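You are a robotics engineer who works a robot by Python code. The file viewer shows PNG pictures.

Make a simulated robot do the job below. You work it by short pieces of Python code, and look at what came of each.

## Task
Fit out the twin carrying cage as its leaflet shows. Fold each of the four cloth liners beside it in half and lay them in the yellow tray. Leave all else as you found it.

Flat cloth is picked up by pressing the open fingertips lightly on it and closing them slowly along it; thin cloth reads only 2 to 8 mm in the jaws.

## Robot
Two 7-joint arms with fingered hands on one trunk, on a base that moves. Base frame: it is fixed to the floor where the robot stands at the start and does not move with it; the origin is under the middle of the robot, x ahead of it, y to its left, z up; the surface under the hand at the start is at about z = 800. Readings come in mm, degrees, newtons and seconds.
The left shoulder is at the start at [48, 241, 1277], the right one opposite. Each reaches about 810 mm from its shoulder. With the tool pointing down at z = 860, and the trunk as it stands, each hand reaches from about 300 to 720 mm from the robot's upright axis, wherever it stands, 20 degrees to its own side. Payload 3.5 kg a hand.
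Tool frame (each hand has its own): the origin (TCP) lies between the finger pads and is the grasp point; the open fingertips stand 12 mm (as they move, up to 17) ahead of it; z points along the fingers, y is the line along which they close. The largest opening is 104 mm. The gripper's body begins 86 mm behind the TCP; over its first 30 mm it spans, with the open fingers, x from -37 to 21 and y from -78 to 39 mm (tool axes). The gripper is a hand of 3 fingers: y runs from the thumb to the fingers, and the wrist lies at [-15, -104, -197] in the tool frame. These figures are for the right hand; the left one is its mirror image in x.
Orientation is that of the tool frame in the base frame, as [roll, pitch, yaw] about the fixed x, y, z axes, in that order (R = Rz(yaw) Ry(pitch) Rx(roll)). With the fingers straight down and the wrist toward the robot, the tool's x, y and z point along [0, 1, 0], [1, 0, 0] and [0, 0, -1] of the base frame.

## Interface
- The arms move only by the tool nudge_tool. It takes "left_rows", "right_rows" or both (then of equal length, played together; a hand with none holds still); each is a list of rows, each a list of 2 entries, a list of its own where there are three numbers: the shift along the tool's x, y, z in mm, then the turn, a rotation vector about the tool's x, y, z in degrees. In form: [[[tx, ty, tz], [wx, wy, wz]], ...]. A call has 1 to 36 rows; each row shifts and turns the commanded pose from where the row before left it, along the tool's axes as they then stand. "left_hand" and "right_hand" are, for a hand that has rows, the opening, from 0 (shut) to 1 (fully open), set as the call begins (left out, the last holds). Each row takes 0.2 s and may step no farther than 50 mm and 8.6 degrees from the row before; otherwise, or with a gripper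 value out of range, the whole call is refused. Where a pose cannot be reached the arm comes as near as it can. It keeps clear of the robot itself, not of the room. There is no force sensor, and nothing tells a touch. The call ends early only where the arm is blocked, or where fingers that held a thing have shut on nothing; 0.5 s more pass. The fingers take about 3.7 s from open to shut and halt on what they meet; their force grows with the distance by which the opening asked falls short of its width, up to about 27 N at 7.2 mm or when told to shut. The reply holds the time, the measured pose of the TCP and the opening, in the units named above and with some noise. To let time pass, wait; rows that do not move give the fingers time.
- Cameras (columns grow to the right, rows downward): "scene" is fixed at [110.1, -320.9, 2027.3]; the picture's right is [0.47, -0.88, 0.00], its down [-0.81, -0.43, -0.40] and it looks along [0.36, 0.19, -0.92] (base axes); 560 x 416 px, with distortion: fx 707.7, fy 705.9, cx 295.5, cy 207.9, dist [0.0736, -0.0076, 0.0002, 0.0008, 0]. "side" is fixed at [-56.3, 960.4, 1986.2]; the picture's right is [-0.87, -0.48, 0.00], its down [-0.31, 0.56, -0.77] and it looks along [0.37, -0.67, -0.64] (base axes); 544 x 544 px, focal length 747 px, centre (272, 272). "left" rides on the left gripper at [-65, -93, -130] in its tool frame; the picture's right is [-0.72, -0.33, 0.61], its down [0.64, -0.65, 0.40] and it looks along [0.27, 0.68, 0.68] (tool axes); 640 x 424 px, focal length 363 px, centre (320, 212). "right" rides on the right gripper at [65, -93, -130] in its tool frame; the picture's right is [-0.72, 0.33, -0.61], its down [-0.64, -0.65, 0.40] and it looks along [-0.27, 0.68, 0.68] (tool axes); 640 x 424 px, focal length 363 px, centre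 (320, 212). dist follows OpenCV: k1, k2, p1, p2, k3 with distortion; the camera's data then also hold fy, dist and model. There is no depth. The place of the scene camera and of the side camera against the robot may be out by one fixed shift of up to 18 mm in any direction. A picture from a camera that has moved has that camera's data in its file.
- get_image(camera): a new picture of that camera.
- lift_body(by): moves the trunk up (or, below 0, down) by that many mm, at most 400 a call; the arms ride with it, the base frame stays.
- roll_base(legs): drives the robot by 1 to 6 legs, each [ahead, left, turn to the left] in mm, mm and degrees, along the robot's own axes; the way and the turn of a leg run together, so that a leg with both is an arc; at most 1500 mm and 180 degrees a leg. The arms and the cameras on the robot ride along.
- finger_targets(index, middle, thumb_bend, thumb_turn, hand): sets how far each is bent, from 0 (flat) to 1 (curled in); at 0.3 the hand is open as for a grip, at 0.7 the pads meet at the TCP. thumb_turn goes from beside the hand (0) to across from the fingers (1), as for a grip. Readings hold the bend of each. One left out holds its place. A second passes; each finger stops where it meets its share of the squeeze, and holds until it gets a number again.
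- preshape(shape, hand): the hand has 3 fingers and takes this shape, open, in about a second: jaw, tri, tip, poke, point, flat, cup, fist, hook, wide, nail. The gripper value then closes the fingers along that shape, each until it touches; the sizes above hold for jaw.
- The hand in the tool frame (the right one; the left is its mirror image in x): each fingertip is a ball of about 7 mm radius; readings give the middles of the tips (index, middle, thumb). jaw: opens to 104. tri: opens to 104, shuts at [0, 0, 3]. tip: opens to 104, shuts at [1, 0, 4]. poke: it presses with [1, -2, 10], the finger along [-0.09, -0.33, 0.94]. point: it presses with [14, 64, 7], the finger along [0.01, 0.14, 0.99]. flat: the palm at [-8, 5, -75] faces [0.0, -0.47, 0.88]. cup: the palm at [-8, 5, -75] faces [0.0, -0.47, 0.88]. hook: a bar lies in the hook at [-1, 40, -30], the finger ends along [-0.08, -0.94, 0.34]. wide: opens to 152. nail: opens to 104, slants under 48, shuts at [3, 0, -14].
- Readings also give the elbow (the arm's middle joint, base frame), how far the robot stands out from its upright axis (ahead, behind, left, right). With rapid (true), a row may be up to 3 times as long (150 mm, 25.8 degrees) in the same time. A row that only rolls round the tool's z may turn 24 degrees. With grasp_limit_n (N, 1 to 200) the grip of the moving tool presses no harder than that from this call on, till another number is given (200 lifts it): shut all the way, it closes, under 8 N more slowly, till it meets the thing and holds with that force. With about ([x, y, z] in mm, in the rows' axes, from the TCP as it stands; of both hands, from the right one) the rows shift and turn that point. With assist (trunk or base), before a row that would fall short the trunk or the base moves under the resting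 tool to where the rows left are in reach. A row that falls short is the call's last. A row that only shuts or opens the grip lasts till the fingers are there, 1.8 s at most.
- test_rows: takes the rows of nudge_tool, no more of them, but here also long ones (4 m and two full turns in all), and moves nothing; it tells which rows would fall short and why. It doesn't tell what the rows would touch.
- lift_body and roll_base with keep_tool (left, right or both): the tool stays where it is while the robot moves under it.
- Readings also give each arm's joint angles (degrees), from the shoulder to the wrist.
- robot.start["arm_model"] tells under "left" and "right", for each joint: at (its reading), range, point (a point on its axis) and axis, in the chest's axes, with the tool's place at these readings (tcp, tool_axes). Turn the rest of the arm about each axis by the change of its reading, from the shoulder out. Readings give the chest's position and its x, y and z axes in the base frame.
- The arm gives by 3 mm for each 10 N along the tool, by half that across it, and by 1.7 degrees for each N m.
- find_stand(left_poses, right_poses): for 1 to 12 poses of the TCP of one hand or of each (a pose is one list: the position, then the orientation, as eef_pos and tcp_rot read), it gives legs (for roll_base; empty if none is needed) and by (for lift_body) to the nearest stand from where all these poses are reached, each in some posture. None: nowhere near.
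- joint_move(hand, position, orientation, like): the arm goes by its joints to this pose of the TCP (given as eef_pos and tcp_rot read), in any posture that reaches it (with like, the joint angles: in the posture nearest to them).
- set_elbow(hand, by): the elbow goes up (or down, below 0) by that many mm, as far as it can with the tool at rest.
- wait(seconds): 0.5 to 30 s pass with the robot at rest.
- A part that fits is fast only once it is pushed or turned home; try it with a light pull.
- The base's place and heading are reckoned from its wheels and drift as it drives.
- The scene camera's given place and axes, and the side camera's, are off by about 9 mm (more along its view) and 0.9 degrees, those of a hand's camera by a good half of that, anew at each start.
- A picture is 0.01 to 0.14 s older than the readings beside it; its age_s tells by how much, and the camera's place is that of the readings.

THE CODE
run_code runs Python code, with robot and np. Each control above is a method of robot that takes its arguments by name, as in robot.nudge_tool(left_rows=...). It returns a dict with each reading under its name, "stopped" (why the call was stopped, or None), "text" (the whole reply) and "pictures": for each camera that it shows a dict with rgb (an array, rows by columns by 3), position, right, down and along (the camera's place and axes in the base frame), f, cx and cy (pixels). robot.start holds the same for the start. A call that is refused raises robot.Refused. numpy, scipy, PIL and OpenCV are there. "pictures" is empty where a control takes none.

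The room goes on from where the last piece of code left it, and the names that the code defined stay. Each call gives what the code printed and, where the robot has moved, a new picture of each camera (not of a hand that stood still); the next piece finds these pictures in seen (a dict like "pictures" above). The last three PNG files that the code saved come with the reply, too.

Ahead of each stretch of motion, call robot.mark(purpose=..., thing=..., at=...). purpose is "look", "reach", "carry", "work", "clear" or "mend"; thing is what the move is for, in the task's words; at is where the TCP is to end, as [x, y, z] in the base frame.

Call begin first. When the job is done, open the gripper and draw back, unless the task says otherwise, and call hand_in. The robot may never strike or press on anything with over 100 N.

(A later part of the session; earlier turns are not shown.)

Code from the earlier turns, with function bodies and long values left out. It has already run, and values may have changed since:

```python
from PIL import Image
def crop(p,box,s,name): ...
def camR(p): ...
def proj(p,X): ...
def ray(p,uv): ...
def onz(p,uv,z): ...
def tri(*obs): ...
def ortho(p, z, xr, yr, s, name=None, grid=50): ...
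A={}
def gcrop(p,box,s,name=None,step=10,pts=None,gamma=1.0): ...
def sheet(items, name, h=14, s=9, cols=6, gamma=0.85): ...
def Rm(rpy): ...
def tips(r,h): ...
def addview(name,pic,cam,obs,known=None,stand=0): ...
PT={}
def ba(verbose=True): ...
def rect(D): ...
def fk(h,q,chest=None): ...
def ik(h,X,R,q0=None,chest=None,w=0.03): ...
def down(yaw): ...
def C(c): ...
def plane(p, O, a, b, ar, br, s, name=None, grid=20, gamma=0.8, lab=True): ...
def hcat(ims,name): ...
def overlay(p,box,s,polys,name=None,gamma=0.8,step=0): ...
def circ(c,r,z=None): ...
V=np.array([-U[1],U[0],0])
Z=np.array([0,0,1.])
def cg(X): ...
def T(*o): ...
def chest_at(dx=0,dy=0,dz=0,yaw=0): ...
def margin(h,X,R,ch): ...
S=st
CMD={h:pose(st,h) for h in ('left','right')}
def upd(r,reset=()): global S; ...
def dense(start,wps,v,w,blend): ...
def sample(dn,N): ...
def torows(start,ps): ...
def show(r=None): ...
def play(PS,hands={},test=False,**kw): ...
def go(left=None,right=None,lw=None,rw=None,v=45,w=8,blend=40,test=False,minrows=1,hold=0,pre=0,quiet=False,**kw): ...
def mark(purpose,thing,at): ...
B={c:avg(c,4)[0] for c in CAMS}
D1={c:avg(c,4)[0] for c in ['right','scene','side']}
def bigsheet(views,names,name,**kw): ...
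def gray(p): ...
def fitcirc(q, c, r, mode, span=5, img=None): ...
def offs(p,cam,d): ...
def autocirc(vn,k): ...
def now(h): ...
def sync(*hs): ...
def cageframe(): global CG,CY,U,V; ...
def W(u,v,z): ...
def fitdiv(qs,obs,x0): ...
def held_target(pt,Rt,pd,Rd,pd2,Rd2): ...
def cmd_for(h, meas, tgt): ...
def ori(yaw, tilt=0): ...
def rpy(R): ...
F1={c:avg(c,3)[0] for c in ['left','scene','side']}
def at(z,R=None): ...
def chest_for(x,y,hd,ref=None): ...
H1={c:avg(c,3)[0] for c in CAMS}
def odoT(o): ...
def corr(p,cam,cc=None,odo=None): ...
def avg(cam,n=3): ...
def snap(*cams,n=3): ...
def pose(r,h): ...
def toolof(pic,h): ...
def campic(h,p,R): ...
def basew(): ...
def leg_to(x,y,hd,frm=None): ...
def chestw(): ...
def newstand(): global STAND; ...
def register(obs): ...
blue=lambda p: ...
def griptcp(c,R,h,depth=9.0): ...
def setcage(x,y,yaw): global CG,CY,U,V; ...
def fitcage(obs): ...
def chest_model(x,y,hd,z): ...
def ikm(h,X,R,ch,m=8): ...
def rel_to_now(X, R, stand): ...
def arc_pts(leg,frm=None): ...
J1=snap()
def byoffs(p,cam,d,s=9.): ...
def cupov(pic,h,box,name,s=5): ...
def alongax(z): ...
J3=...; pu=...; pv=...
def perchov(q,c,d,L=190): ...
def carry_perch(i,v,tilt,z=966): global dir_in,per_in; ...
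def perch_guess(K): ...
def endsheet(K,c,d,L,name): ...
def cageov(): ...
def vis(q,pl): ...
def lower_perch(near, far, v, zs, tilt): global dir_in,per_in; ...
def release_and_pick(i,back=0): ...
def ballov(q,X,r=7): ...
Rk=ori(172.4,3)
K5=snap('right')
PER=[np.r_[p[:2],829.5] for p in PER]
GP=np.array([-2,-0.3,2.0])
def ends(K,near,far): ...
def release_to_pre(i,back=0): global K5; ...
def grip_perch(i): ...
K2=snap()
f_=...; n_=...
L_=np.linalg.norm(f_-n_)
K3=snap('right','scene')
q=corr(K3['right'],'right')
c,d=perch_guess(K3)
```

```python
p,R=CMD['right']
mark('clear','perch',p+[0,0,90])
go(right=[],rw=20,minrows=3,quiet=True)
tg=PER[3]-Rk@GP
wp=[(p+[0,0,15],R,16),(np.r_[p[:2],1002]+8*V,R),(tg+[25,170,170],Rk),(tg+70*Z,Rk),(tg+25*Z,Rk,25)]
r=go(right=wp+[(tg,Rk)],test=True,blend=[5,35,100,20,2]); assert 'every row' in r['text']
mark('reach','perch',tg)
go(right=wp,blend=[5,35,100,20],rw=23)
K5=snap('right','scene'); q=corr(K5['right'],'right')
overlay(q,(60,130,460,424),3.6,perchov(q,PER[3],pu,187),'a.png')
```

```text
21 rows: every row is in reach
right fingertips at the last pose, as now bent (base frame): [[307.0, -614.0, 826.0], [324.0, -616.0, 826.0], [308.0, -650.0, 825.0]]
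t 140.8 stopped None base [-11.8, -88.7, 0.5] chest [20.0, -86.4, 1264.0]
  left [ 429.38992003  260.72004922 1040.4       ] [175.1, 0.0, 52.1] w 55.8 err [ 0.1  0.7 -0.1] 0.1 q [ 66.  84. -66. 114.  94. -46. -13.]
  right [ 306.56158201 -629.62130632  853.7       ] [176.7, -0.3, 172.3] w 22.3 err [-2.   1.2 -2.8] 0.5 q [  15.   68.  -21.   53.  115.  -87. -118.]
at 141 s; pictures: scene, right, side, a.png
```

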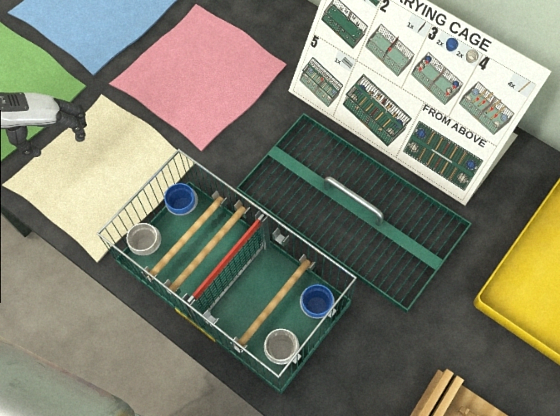

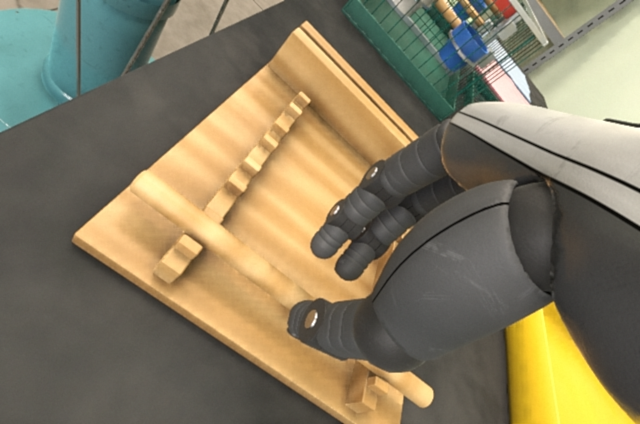

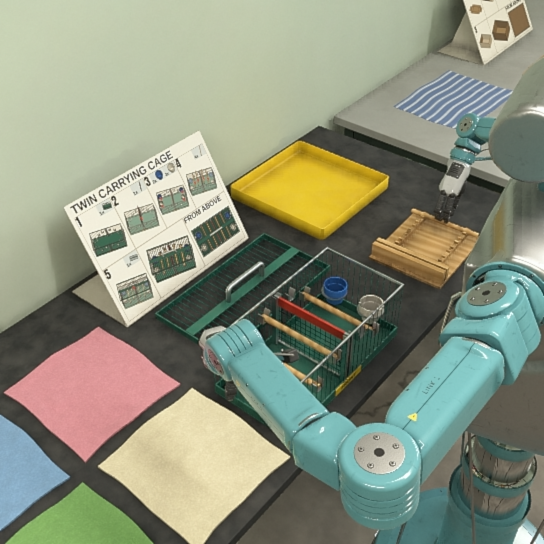

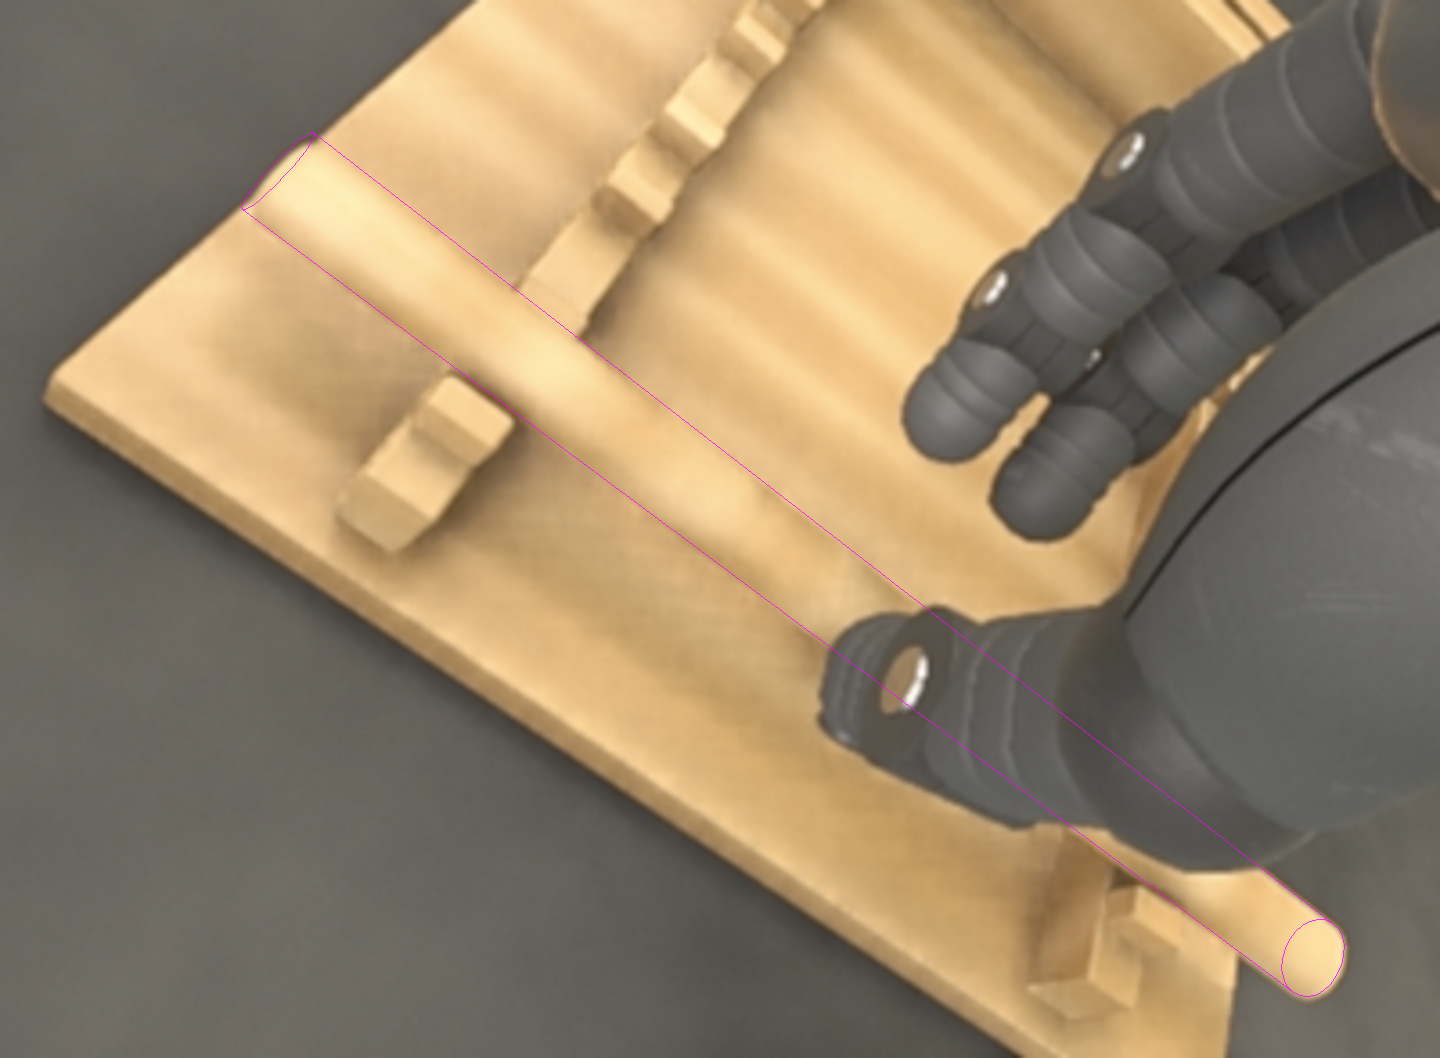

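```python
print(now('right')[0]-CMD['right'][0])
sync('right'); tg=PER[3]-Rk@GP-0.3*Z
go(right=[(tg,Rk,20)])
e=tg-now('right')[0]; print(e)
if np.abs(e).max()>1.0:
    go(right=[(CMD['right'][0]+e,Rk)],rw=0,grasp_limit_n=14,minrows=1,hold=8)
go(right=[],rw=0,grasp_limit_n=14,minrows=2); print(S['right_fingertips']); assert S['right_width']>3
carry_perch(3,-41.5,21)
K2=snap(); c,d=perch_guess(K2); endsheet(K2,c,d,187,'a.png'); print(cg(c-d*93.5),cg(c+d*93.5))
```

```text
[-2.32174966  0.82884352 -3.13531122]
t 141.7 stopped None base [-11.8, -88.7, 0.5] chest [20.1, -86.4, 1264.0]
  left [ 429.48991959  260.71975407 1040.3       ] [175.1, 0.0, 52.1] w 55.8 err [ 0.2  0.7 -0.2] 0.1 q [ 66.  84. -66. 114.  94. -46. -13.]
  right [ 309.15891437 -630.52897619  831.3       ] [177.0, 0.0, 172.8] w 22.3 err [0.6 0.3 0.1] 0.2 q [  20.   64.  -23.   47.  111.  -88. -122.]
[-0.4947763   0.05724084  0.30349837]
t 143.1 stopped None base [-11.8, -88.7, 0.5] chest [20.1, -86.4, 1264.0]
  left [ 429.48991959  260.71975407 1040.3       ] [175.1, 0.0, 52.1] w 55.8 err [ 0.2  0.7 -0.2] 0.1 q [ 66.  84. -66. 114.  94. -46. -13.]
  right [ 309.25950423 -630.3292722   831.4       ] [177.1, 0.0, 172.8] w 7.6 err [0.7 0.5 0.2] 0.3 q [  19.   64.  -23.   47.  111.  -88. -122.]
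[[6.7, 10.2, 4.1], [-10.8, 9.7, 3.6], [-0.3, -12.3, 2.4]]
18 rows: every row is in reach
right fingertips at the last pose, as now bent (base frame): [[398.0, -76.0, 968.0], [416.0, -79.0, 968.0], [401.0, -97.0, 961.0]]
t 147.7 stopped None base [-11.8, -88.7, 0.5] chest [20.1, -86.3, 1263.8]
  left [ 429.48991959  260.71975407 1040.3       ] [175.1, 0.0, 52.1] w 55.8 err [ 0.2  0.7 -0.2] 0.1 q [ 66.  84. -66. 114.  94. -46. -13.]
  right [400.96795028 -85.49757257 968.1       ] [159.1, 0.2, 169.8] w 7.2 err [-0.7  0.8  0.4] 0.2 q [ 34.  26. -39. 110.  70. -62. -33.]
[-94.5 -40.8 966.2] [ 92.5 -41.1 966.5]
at 148 s; pictures: scene, right, side, a.png
```

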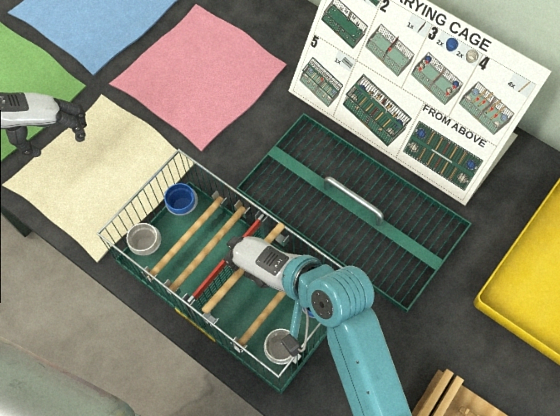

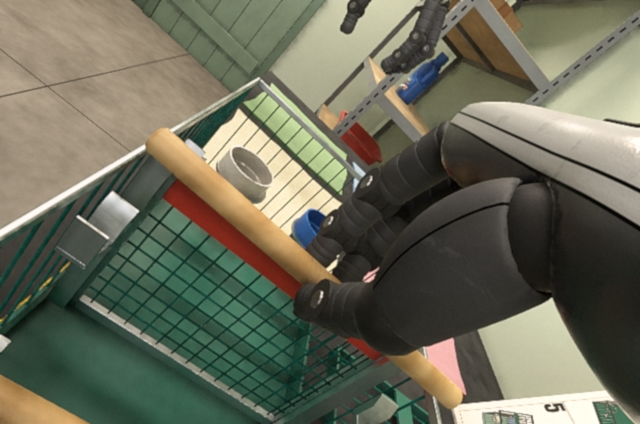

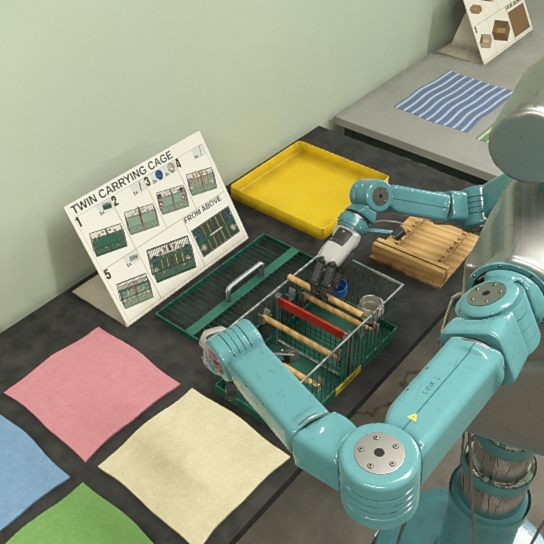

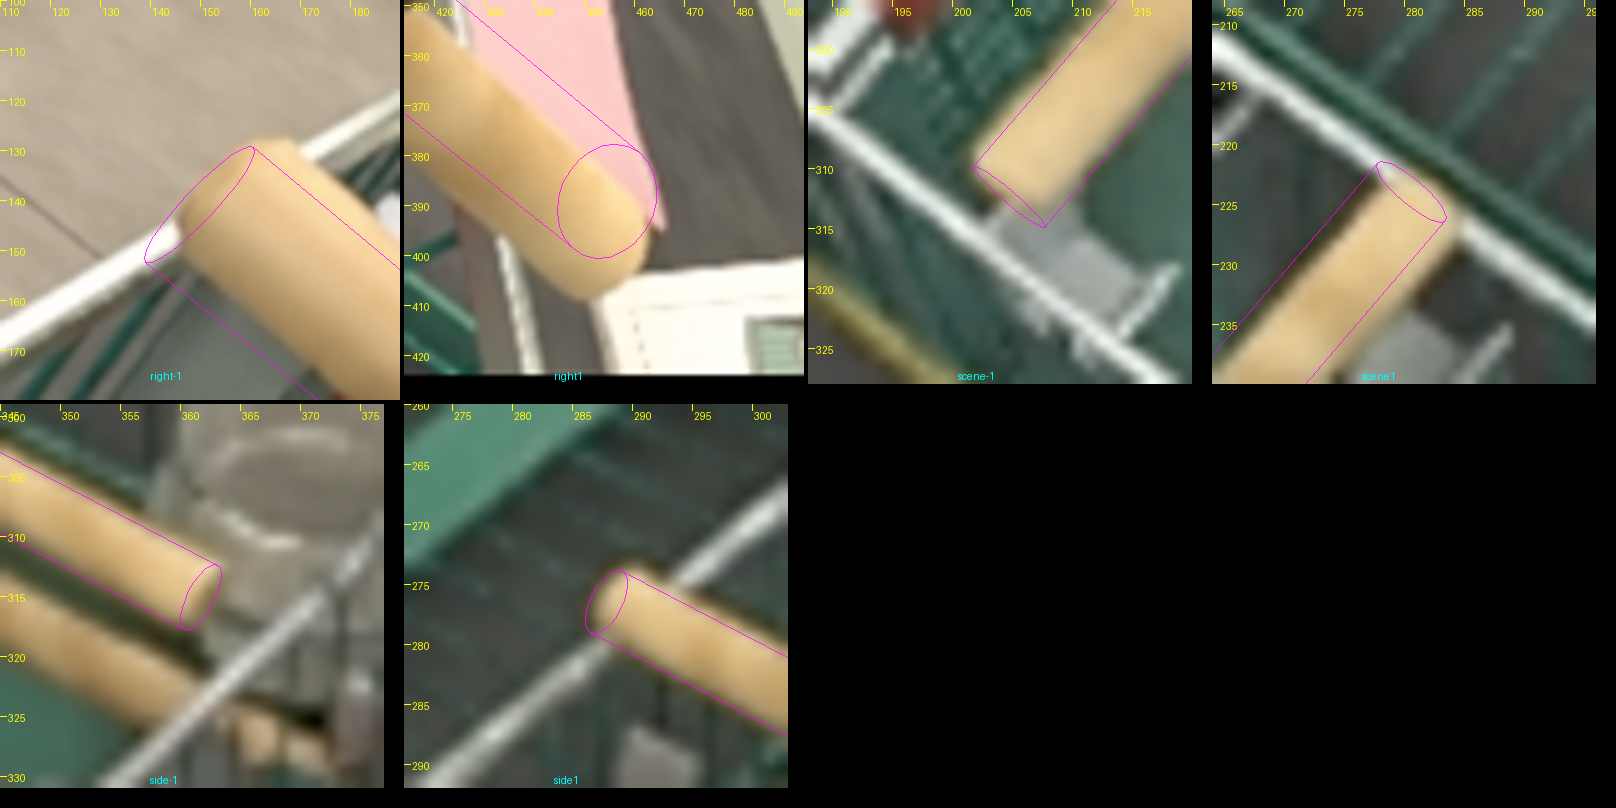

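```python
n_,f_=ends(K2,[('right',(156.3,138)),('scene',(204.3,311.3)),('side',(362,314.7))],[('right',(452.5,397.5)),('side',(288.7,276.2)),('scene',(281.7,225))])
L_=np.linalg.norm(f_-n_); assert 184<L_<190
sync('right')
lower_perch(n_,f_,-41.5,912.5,0)
K3=snap('right','scene'); q=corr(K3['right'],'right'); c,d=perch_guess(K3); print(cg(c))
overlay(q,(0,60,500,424),3.1,vis(q,cageov())+perchov(q,c,d,187),'a.png')
```

```text
[-94.3 -39.9 968.3] [array([-1.9, -1.1]), array([-0.1,  0.3]), array([-0.5, -0.1])]
[ 92.9 -44.  964.5] [array([ 0.5, -1.5]), array([-0.1,  0.3]), array([0.5, 0.3])]
length 187.28344828094126
t 149.1 stopped None base [-11.8, -88.7, 0.5] chest [20.1, -86.4, 1263.8]
  left [ 429.48991959  260.71975407 1040.3       ] [175.1, 0.0, 52.1] w 55.8 err [ 0.2  0.7 -0.2] 0.1 q [ 66.  84. -66. 114.  94. -46. -13.]
  right [401.36794853 -85.49875315 915.5       ] [158.9, 1.3, 170.8] w 6.8 err [-0.1 -0.2  0.2] 0.4 q [ 30.  26. -41. 103.  72. -57. -43.]
[ -0.2 -42.  913.7]
at 149 s; pictures: scene, right, side, a.png
```

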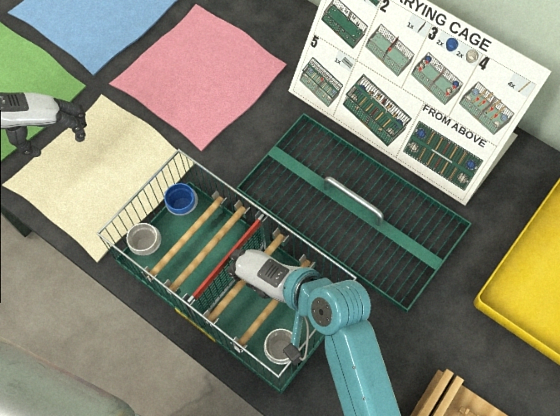

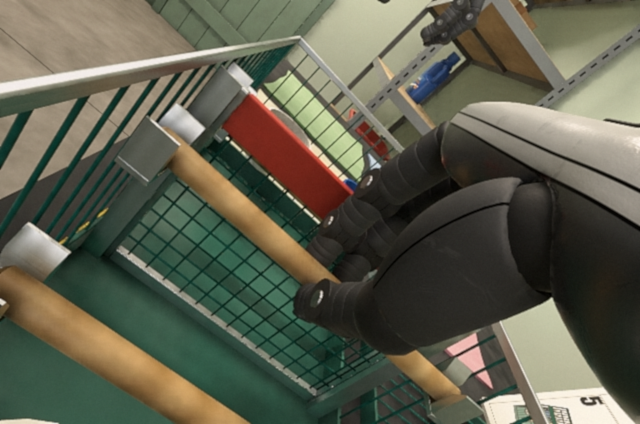

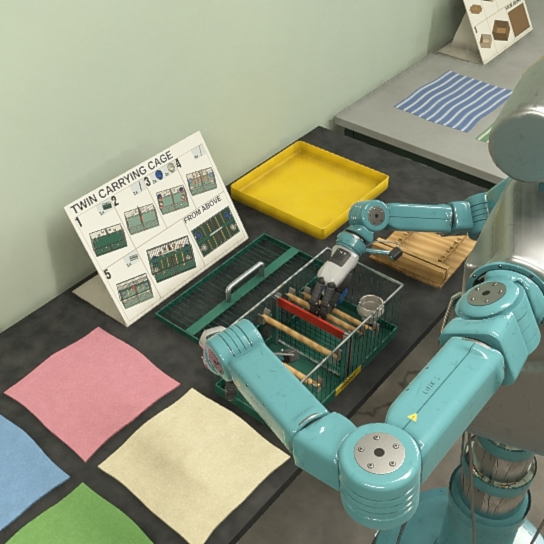

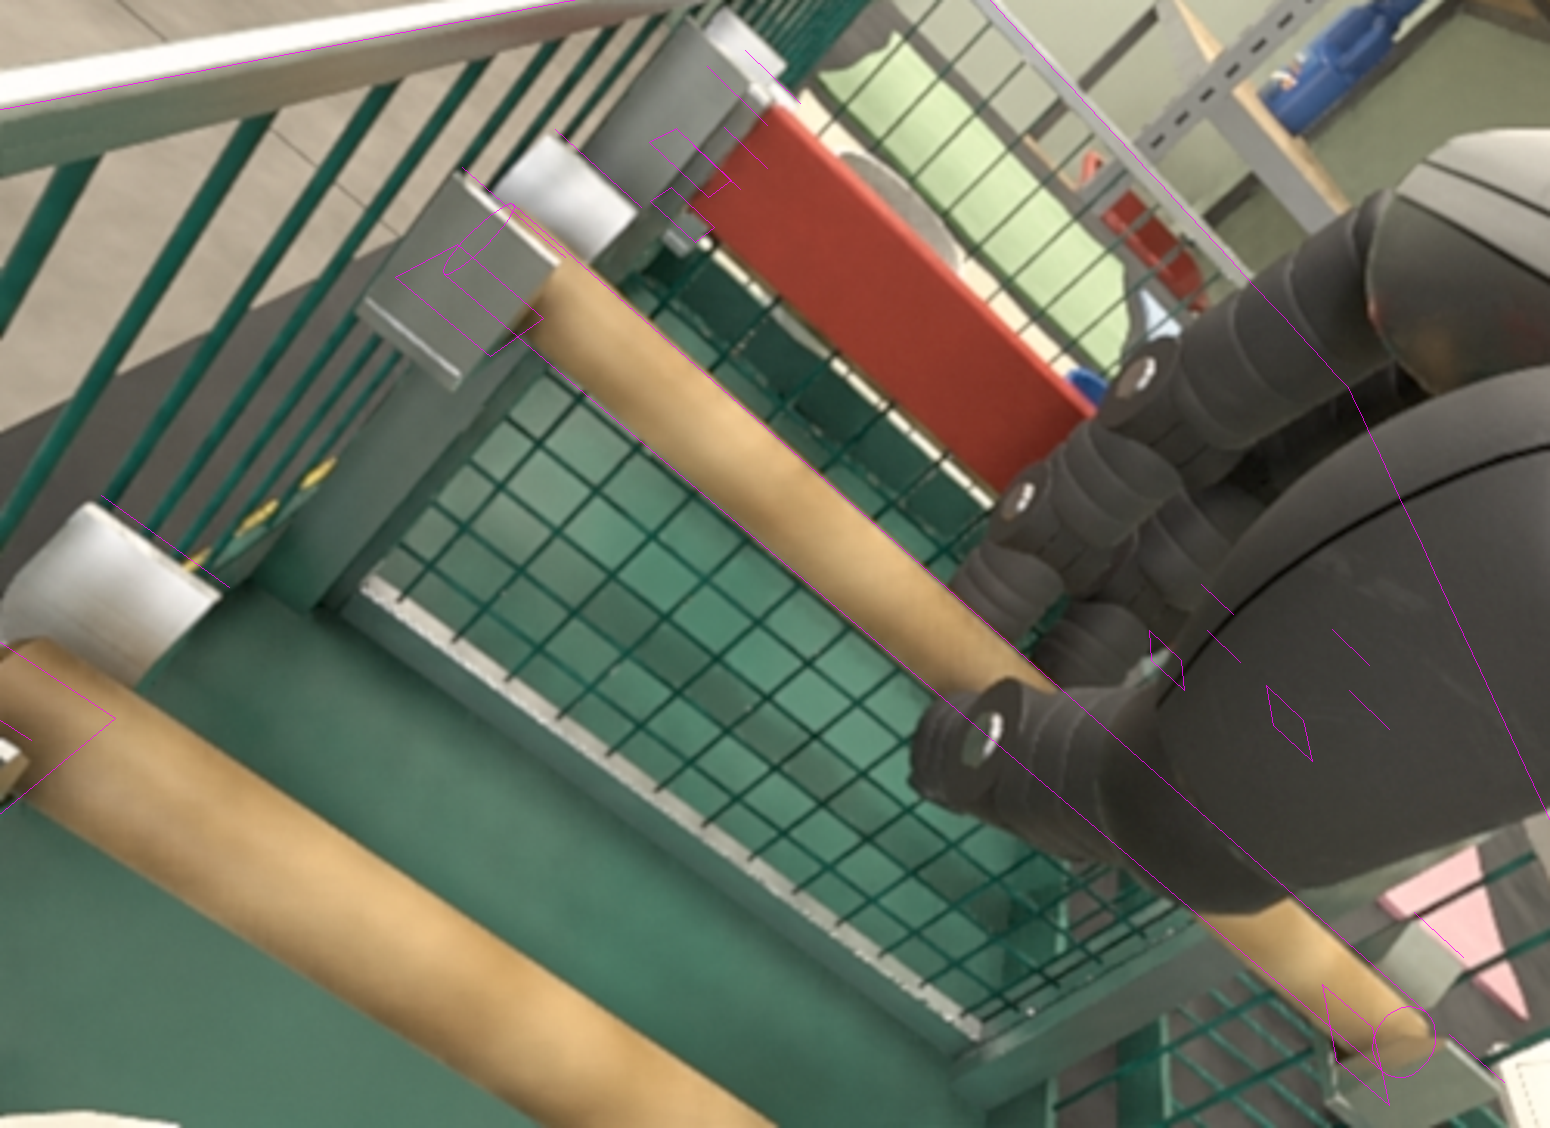

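```python
PT['ldNR'],e=tri((corr(A['right'],'right'),(270.5,311.3)),(corr(D1['scene'],'scene'),(407.5,309.5)),(corr(J1['left'],'left'),(260+1395/4,180+155/4))); print(PT['ldNR'],e)
PT['ldNL']=onz(corr(J3['scene'],'scene'),(90+591/4,130+231/4),816.4); print(PT['ldNL'])
lc=np.mean([PT[k] for k in('ldFL','ldFR','ldNL','ldNR')],0); lv=PT['ldFL']-PT['ldFR']+PT['ldNL']-PT['ldNR']; print(lc,np.linalg.norm(lv)/2,np.linalg.norm(PT['ldFL']-PT['ldNL']),np.linalg.norm(PT['ldFR']-PT['ldNR']))
lv[2]=0; lv/=np.linalg.norm(lv); lu=np.array([lv[1],-lv[0],0]); LY=np.degrees(np.arctan2(lu[1],lu[0])); print(LY)
ims=[plane(corr(P_,c),np.r_[lc[:2],0],-lv,-Z,(-80,80),(-885,-800),4.8,grid=10) for P_,c in((A['right'],'right'),(B['right'],'right'),(H1['left'],'left'),(J3['side'],'side'))]
o=Image.new('RGB',(2*772,2*412))
for i,im in enumerate(ims): o.paste(im,((i%2)*772,(i//2)*412))
o.save('a.png')
gcrop(F1['left'],(420,0,640,300),4.5,'b.png',gamma=0.6,step=0)
```

```text
[ 506.81658897 -344.76617395  814.12997686] [array([-0.9, -0.9]), array([0. , 0.5]), array([ 0.1, -1.1])]
[576.44115565  36.93830204 816.4       ]
[ 643.26625219 -172.30729011  815.73229965] 388.0210526781092 206.2881264564332 206.87573038695325
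-10.294737915528122
at 149 s; pictures: a.png, b.png
```

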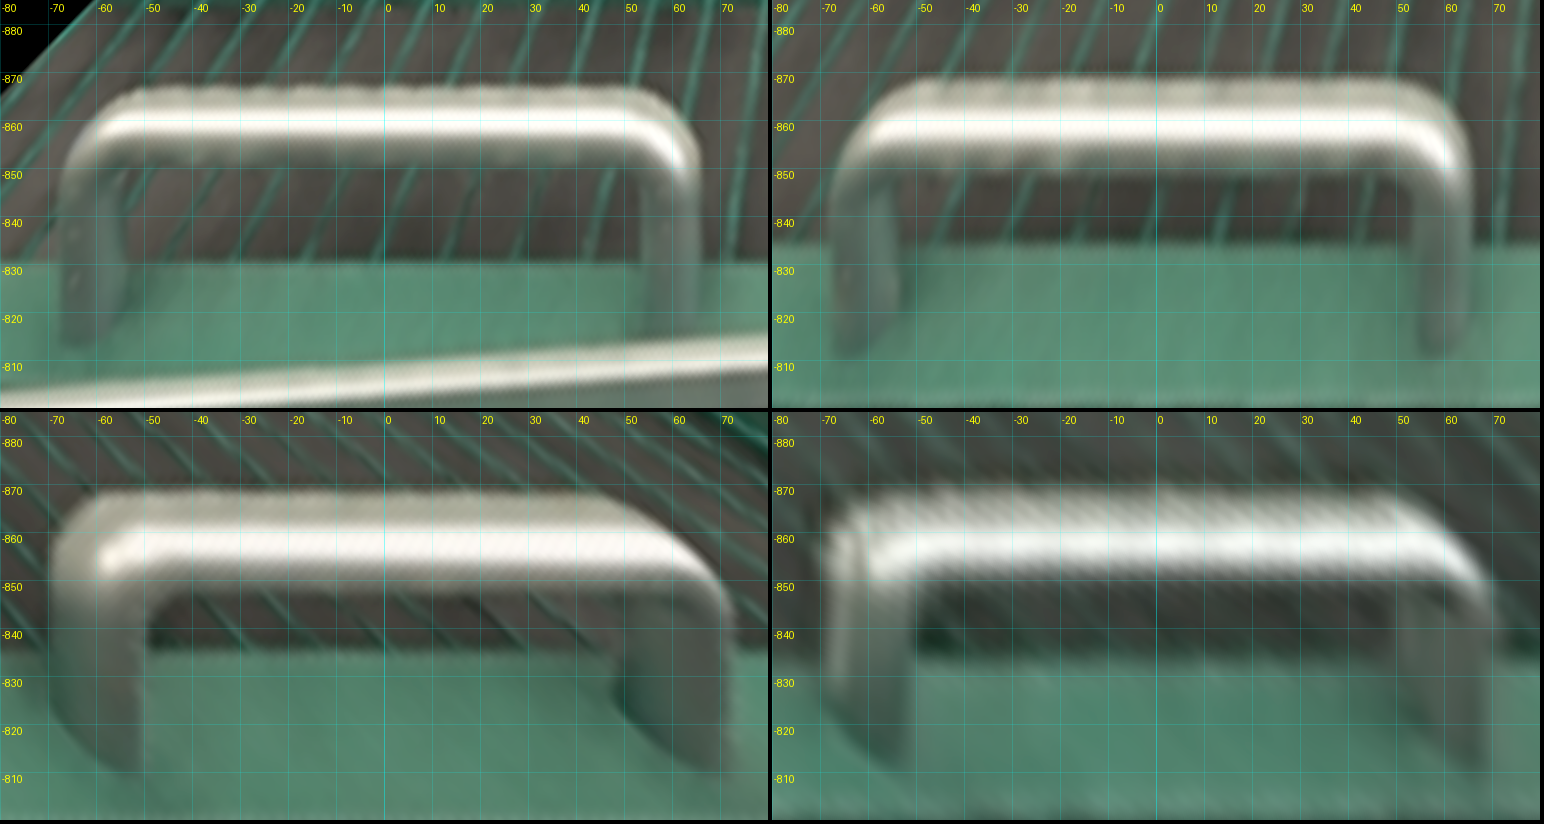

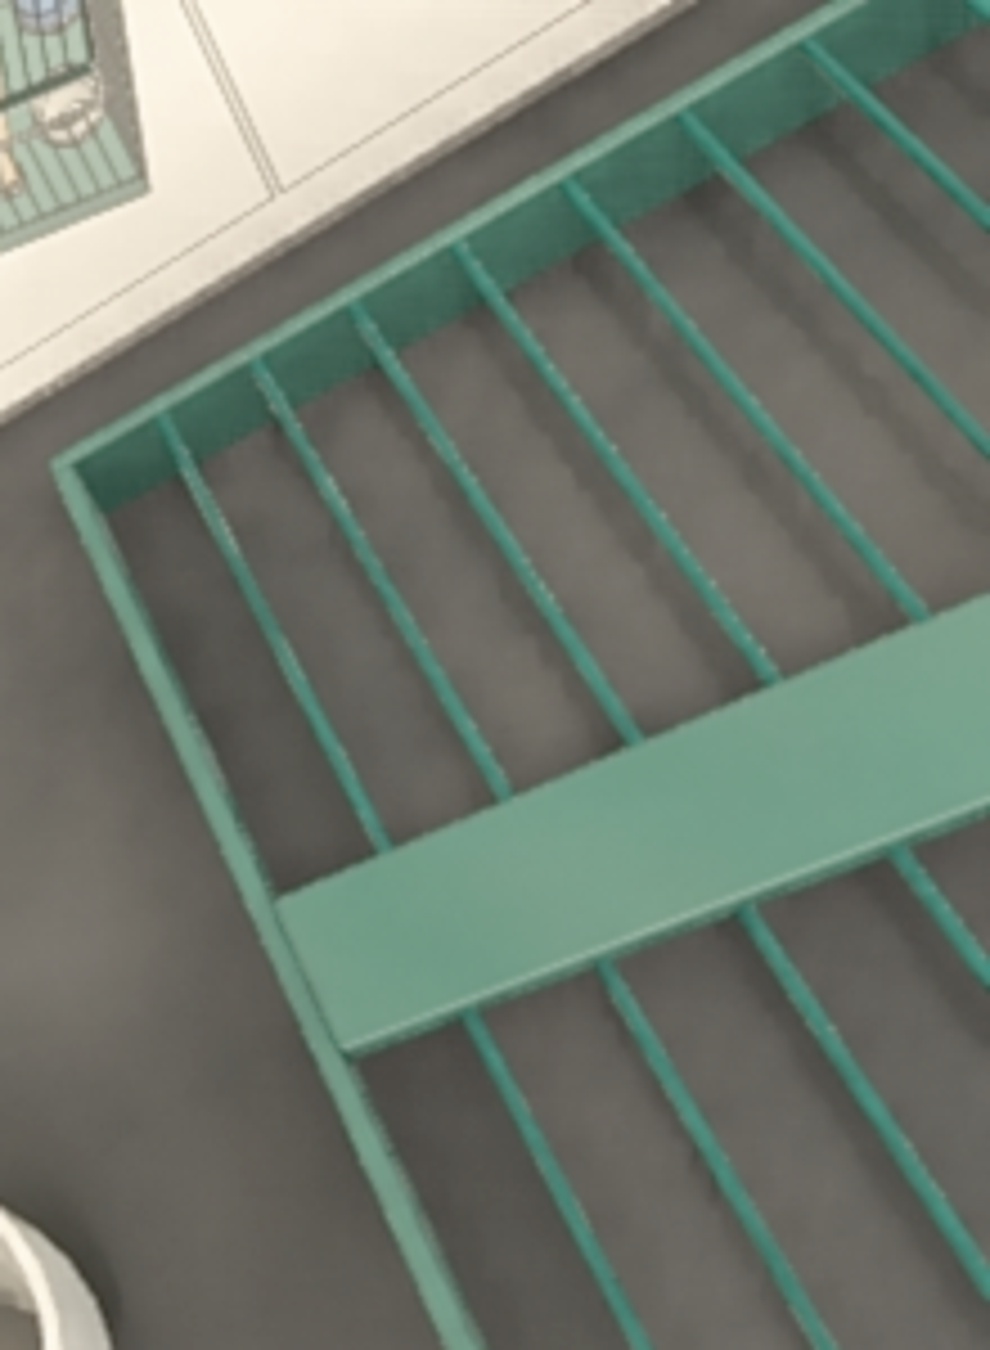

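```python
p,R=CMD['right']
mark('clear','perch',p+[0,0,90])
go(right=[],rw=20,minrows=3,quiet=True)
HB=np.r_[lc[:2],859.0]+0.4*lv; Rl=ori(90+LY,4); GL=np.array([-1.2,-0.3,1.3])
tg=HB-Rl@GL
wp=[(p+[0,0,15],R,16),(np.r_[p[:2],1000]-10*V,R),(tg+[-25,10,150],ori(95+LY,4)),(tg+40*Z,Rl,30)]
r=go(right=wp+[(tg,Rl)],test=True,blend=[5,35,60,2]); assert 'every row' in r['text']
mark('reach','lid',tg)
go(right=wp,blend=[5,35,60],rw=22)
M1=snap(); q=corr(M1['right'],'right')
overlay(q,(0,0,500,424),3,perchov(q,HB,lv,100)+vis(q,[np.concatenate([np.linspace(PT[a],PT[b],20) for a,b in(('ldNL','ldFL'),('ldFL','ldFR'),('ldFR','ldNR'))])]),'a.png')
gcrop(M1['scene'],(90,130,380,400),4,'b.png',gamma=0.8)
```

```text
19 rows: every row is in reach
right fingertips at the last pose, as now bent (base frame): [[664.0, -169.0, 858.0], [661.0, -185.0, 857.0], [629.0, -168.0, 856.0]]
t 154.6 stopped None base [-11.8, -88.7, 0.5] chest [19.9, -86.4, 1264.4]
  left [ 429.48991959  260.71975407 1040.4       ] [175.1, 0.0, 52.1] w 55.8 err [ 0.2  0.7 -0.1] 0.1 q [ 66.  84. -66. 114.  94. -46. -13.]
  right [ 644.1160164  -171.21558666  899.8       ] [175.9, -0.2, 79.8] w 22.0 err [ 0.4 -0.4 -0.5] 0.2 q [ 55.   2. -44.  56.   3. -67.  50.]
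at 155 s; pictures: scene, right, side, a.png, b.png
```

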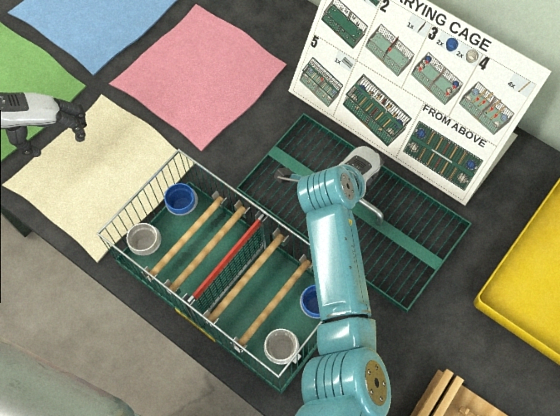

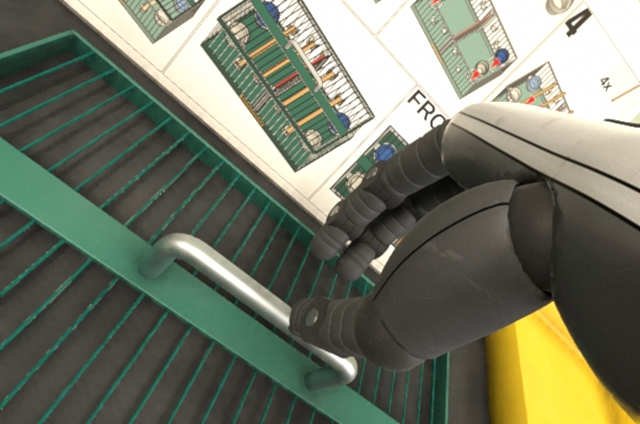

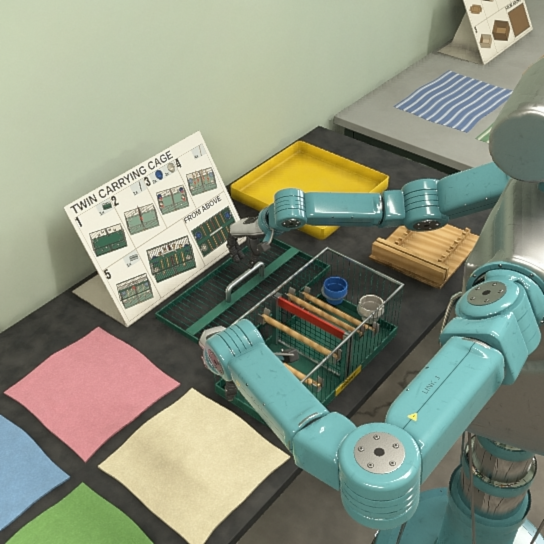

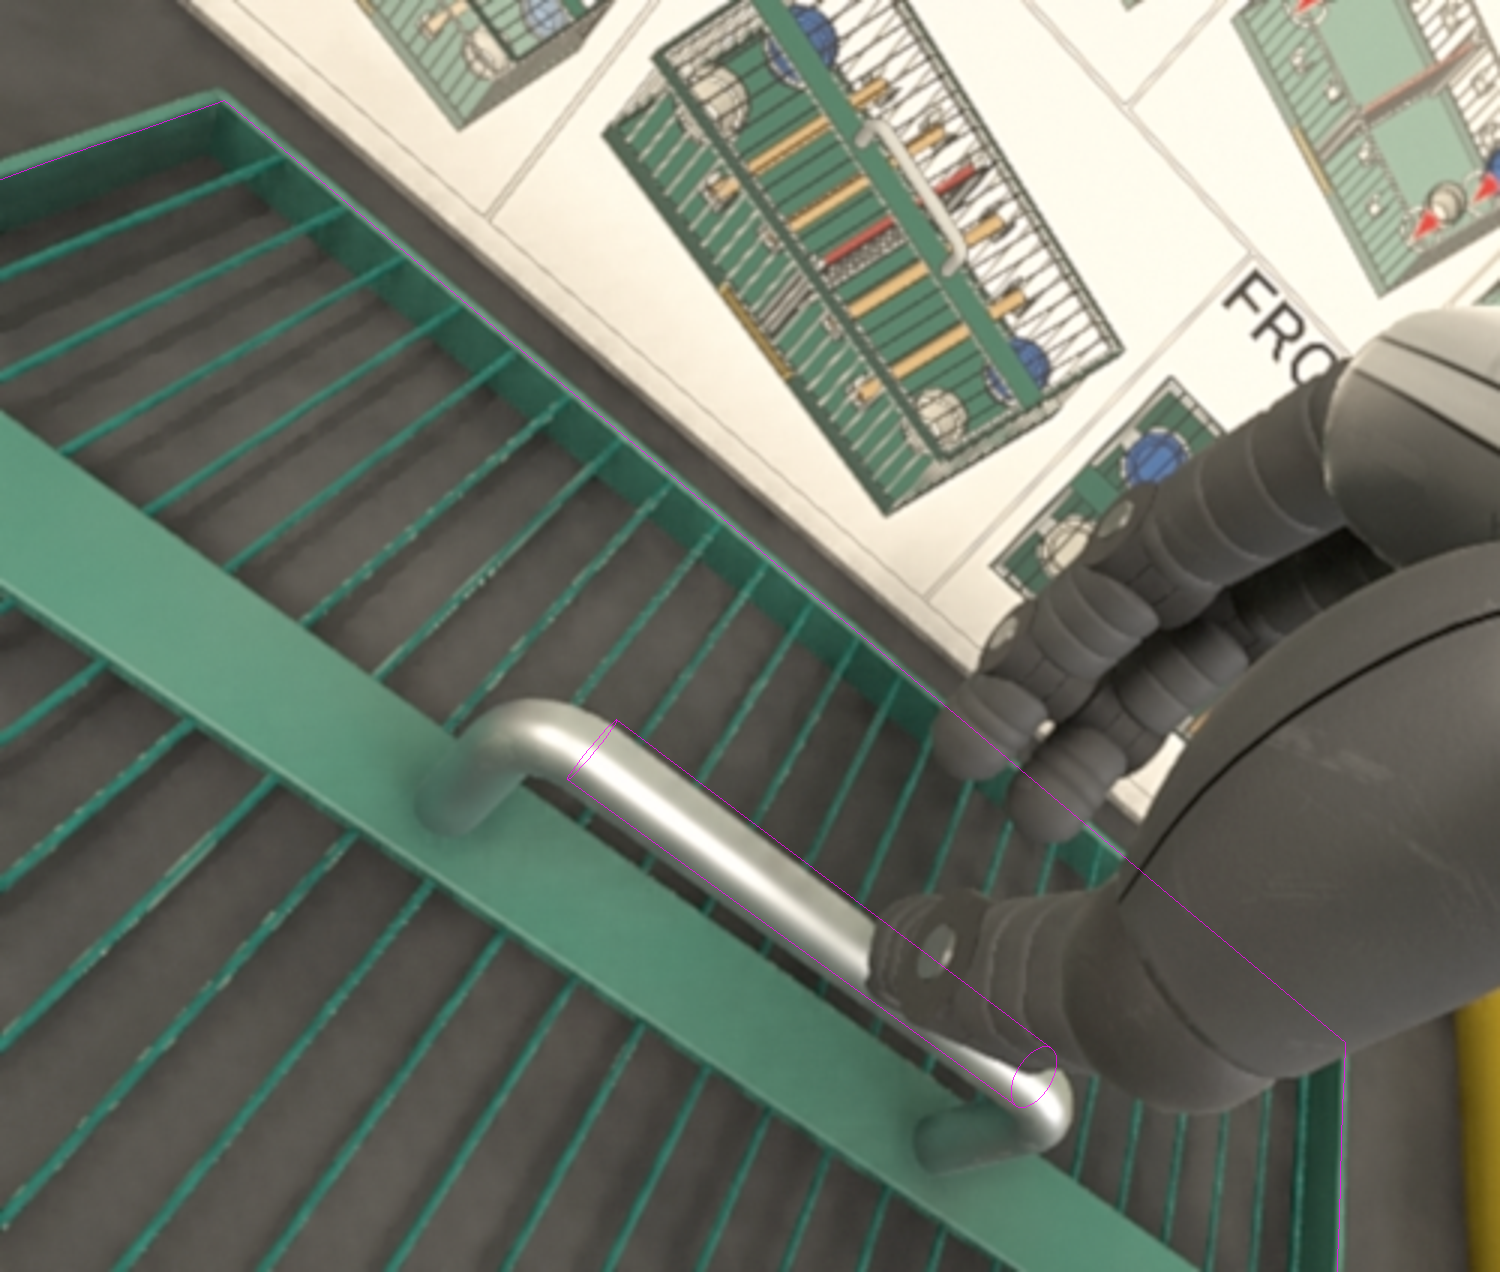

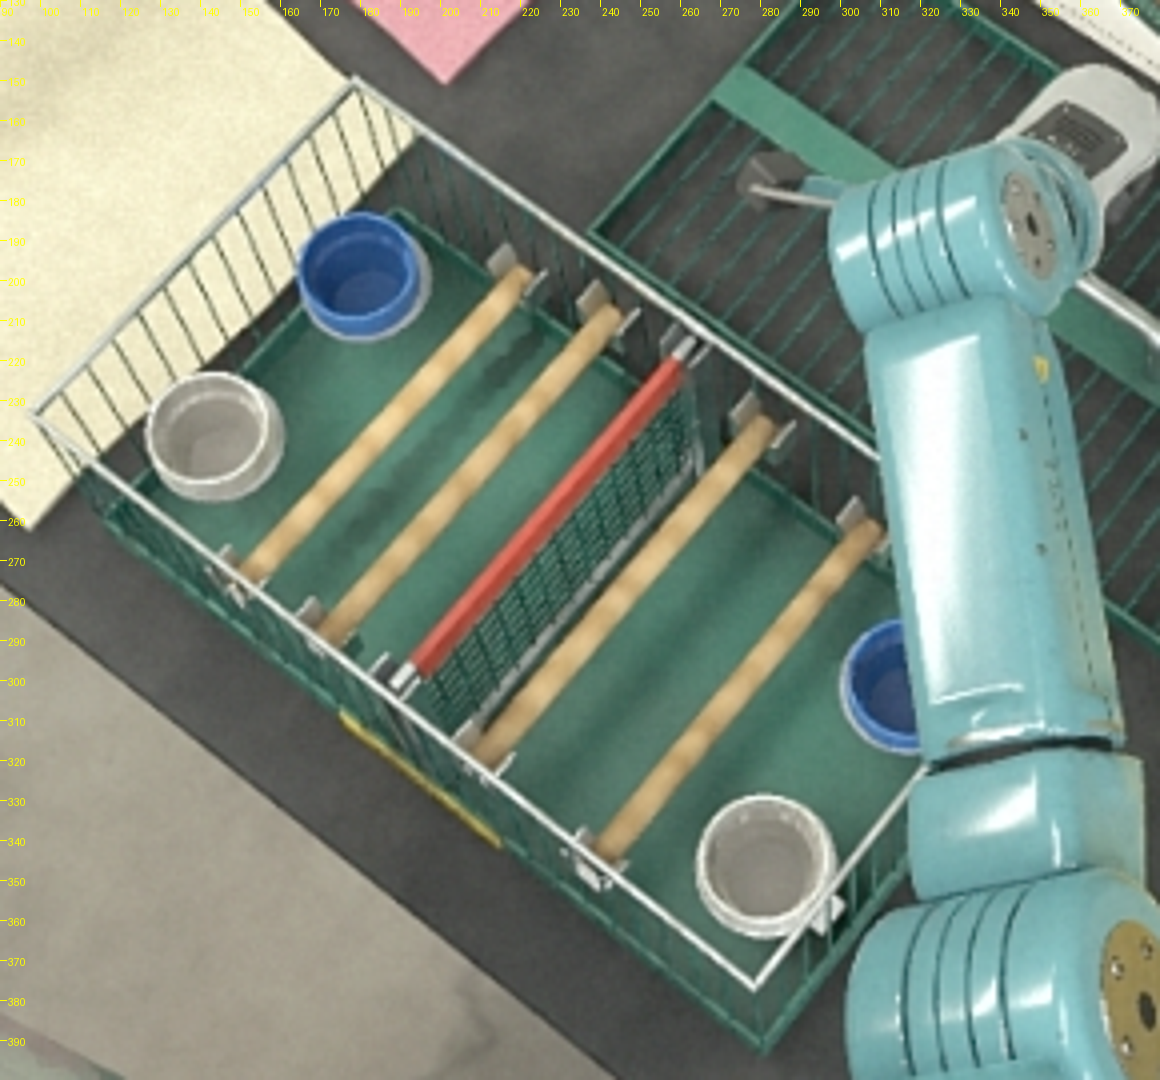

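```python
sync('right')
go(right=[(tg-0.4*Z,Rl,22)],rw=26,quiet=True)
go(right=[],rw=0,grasp_limit_n=27,minrows=2); print(S['right_fingertips'])
pL,RL=now('right'); LID_in={k:RL.T@(np.r_[lc[:2],816.3]+a*103.3*lu+b*194*lv-pL) for k,(a,b) in {'FL':(1,1),'FR':(1,-1),'NR':(-1,-1),'NL':(-1,1)}.items()}
mark('carry','lid',W(0,0,998))
c0=CMD['right']
go(right=[(c0[0]+20*Z,Rl,12),(c0[0]+70*Z,Rl,25)],blend=3)
M2=snap()
def lidov(K,cam,box,s,name=None,extra=[]):
    p,R=toolof(K['right'],'right'); c=[p+R@LID_in[k] for k in('FL','FR','NR','NL','FL')]; q=corr(K[cam],cam)
    return overlay(q,box,s,vis(q,[np.concatenate([np.linspace(a,b,20) for a,b in zip(c[:-1],c[1:])])]+extra),name,step=10)
lidov(M2,'scene',(220,80,500,330),5,'a.png'); lidov(M2,'side',(130,190,350,370),6,'b.png')
```

```text
t 157.6 stopped None base [-11.8, -88.7, 0.5] chest [19.9, -86.5, 1264.4]
  left [ 429.38962488  260.62004965 1040.4       ] [175.1, 0.0, 52.1] w 55.8 err [ 0.1  0.6 -0.1] 0.1 q [ 66.  84. -66. 114.  94. -46. -13.]
  right [ 643.21808634 -170.5129334   860.5       ] [176.3, 0.1, 79.8] w 5.4 err [-0.5  0.3  0.6] 0.3 q [ 54.  -0. -45.  48.   2. -60.  52.]
[[5.9, 8.9, 2.8], [-10.2, 9.9, 3.5], [0.3, -10.8, 2.8]]
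t 159.0 stopped None base [-11.8, -88.7, 0.5] chest [20.4, -86.5, 1263.3]
  left [ 429.68991872  260.71916378 1040.3       ] [175.1, 0.0, 52.1] w 55.8 err [ 0.4  0.7 -0.2] 0.1 q [ 66.  85. -66. 114.  94. -46. -13.]
  right [ 643.71837931 -170.41440956  930.6       ] [176.3, 0.1, 79.8] w 5.4 err [-0.   0.4  0.7] 0.3 q [ 57.   3. -44.  60.   6. -72.  49.]
at 159 s; pictures: scene, right, side, a.png, b.png
```

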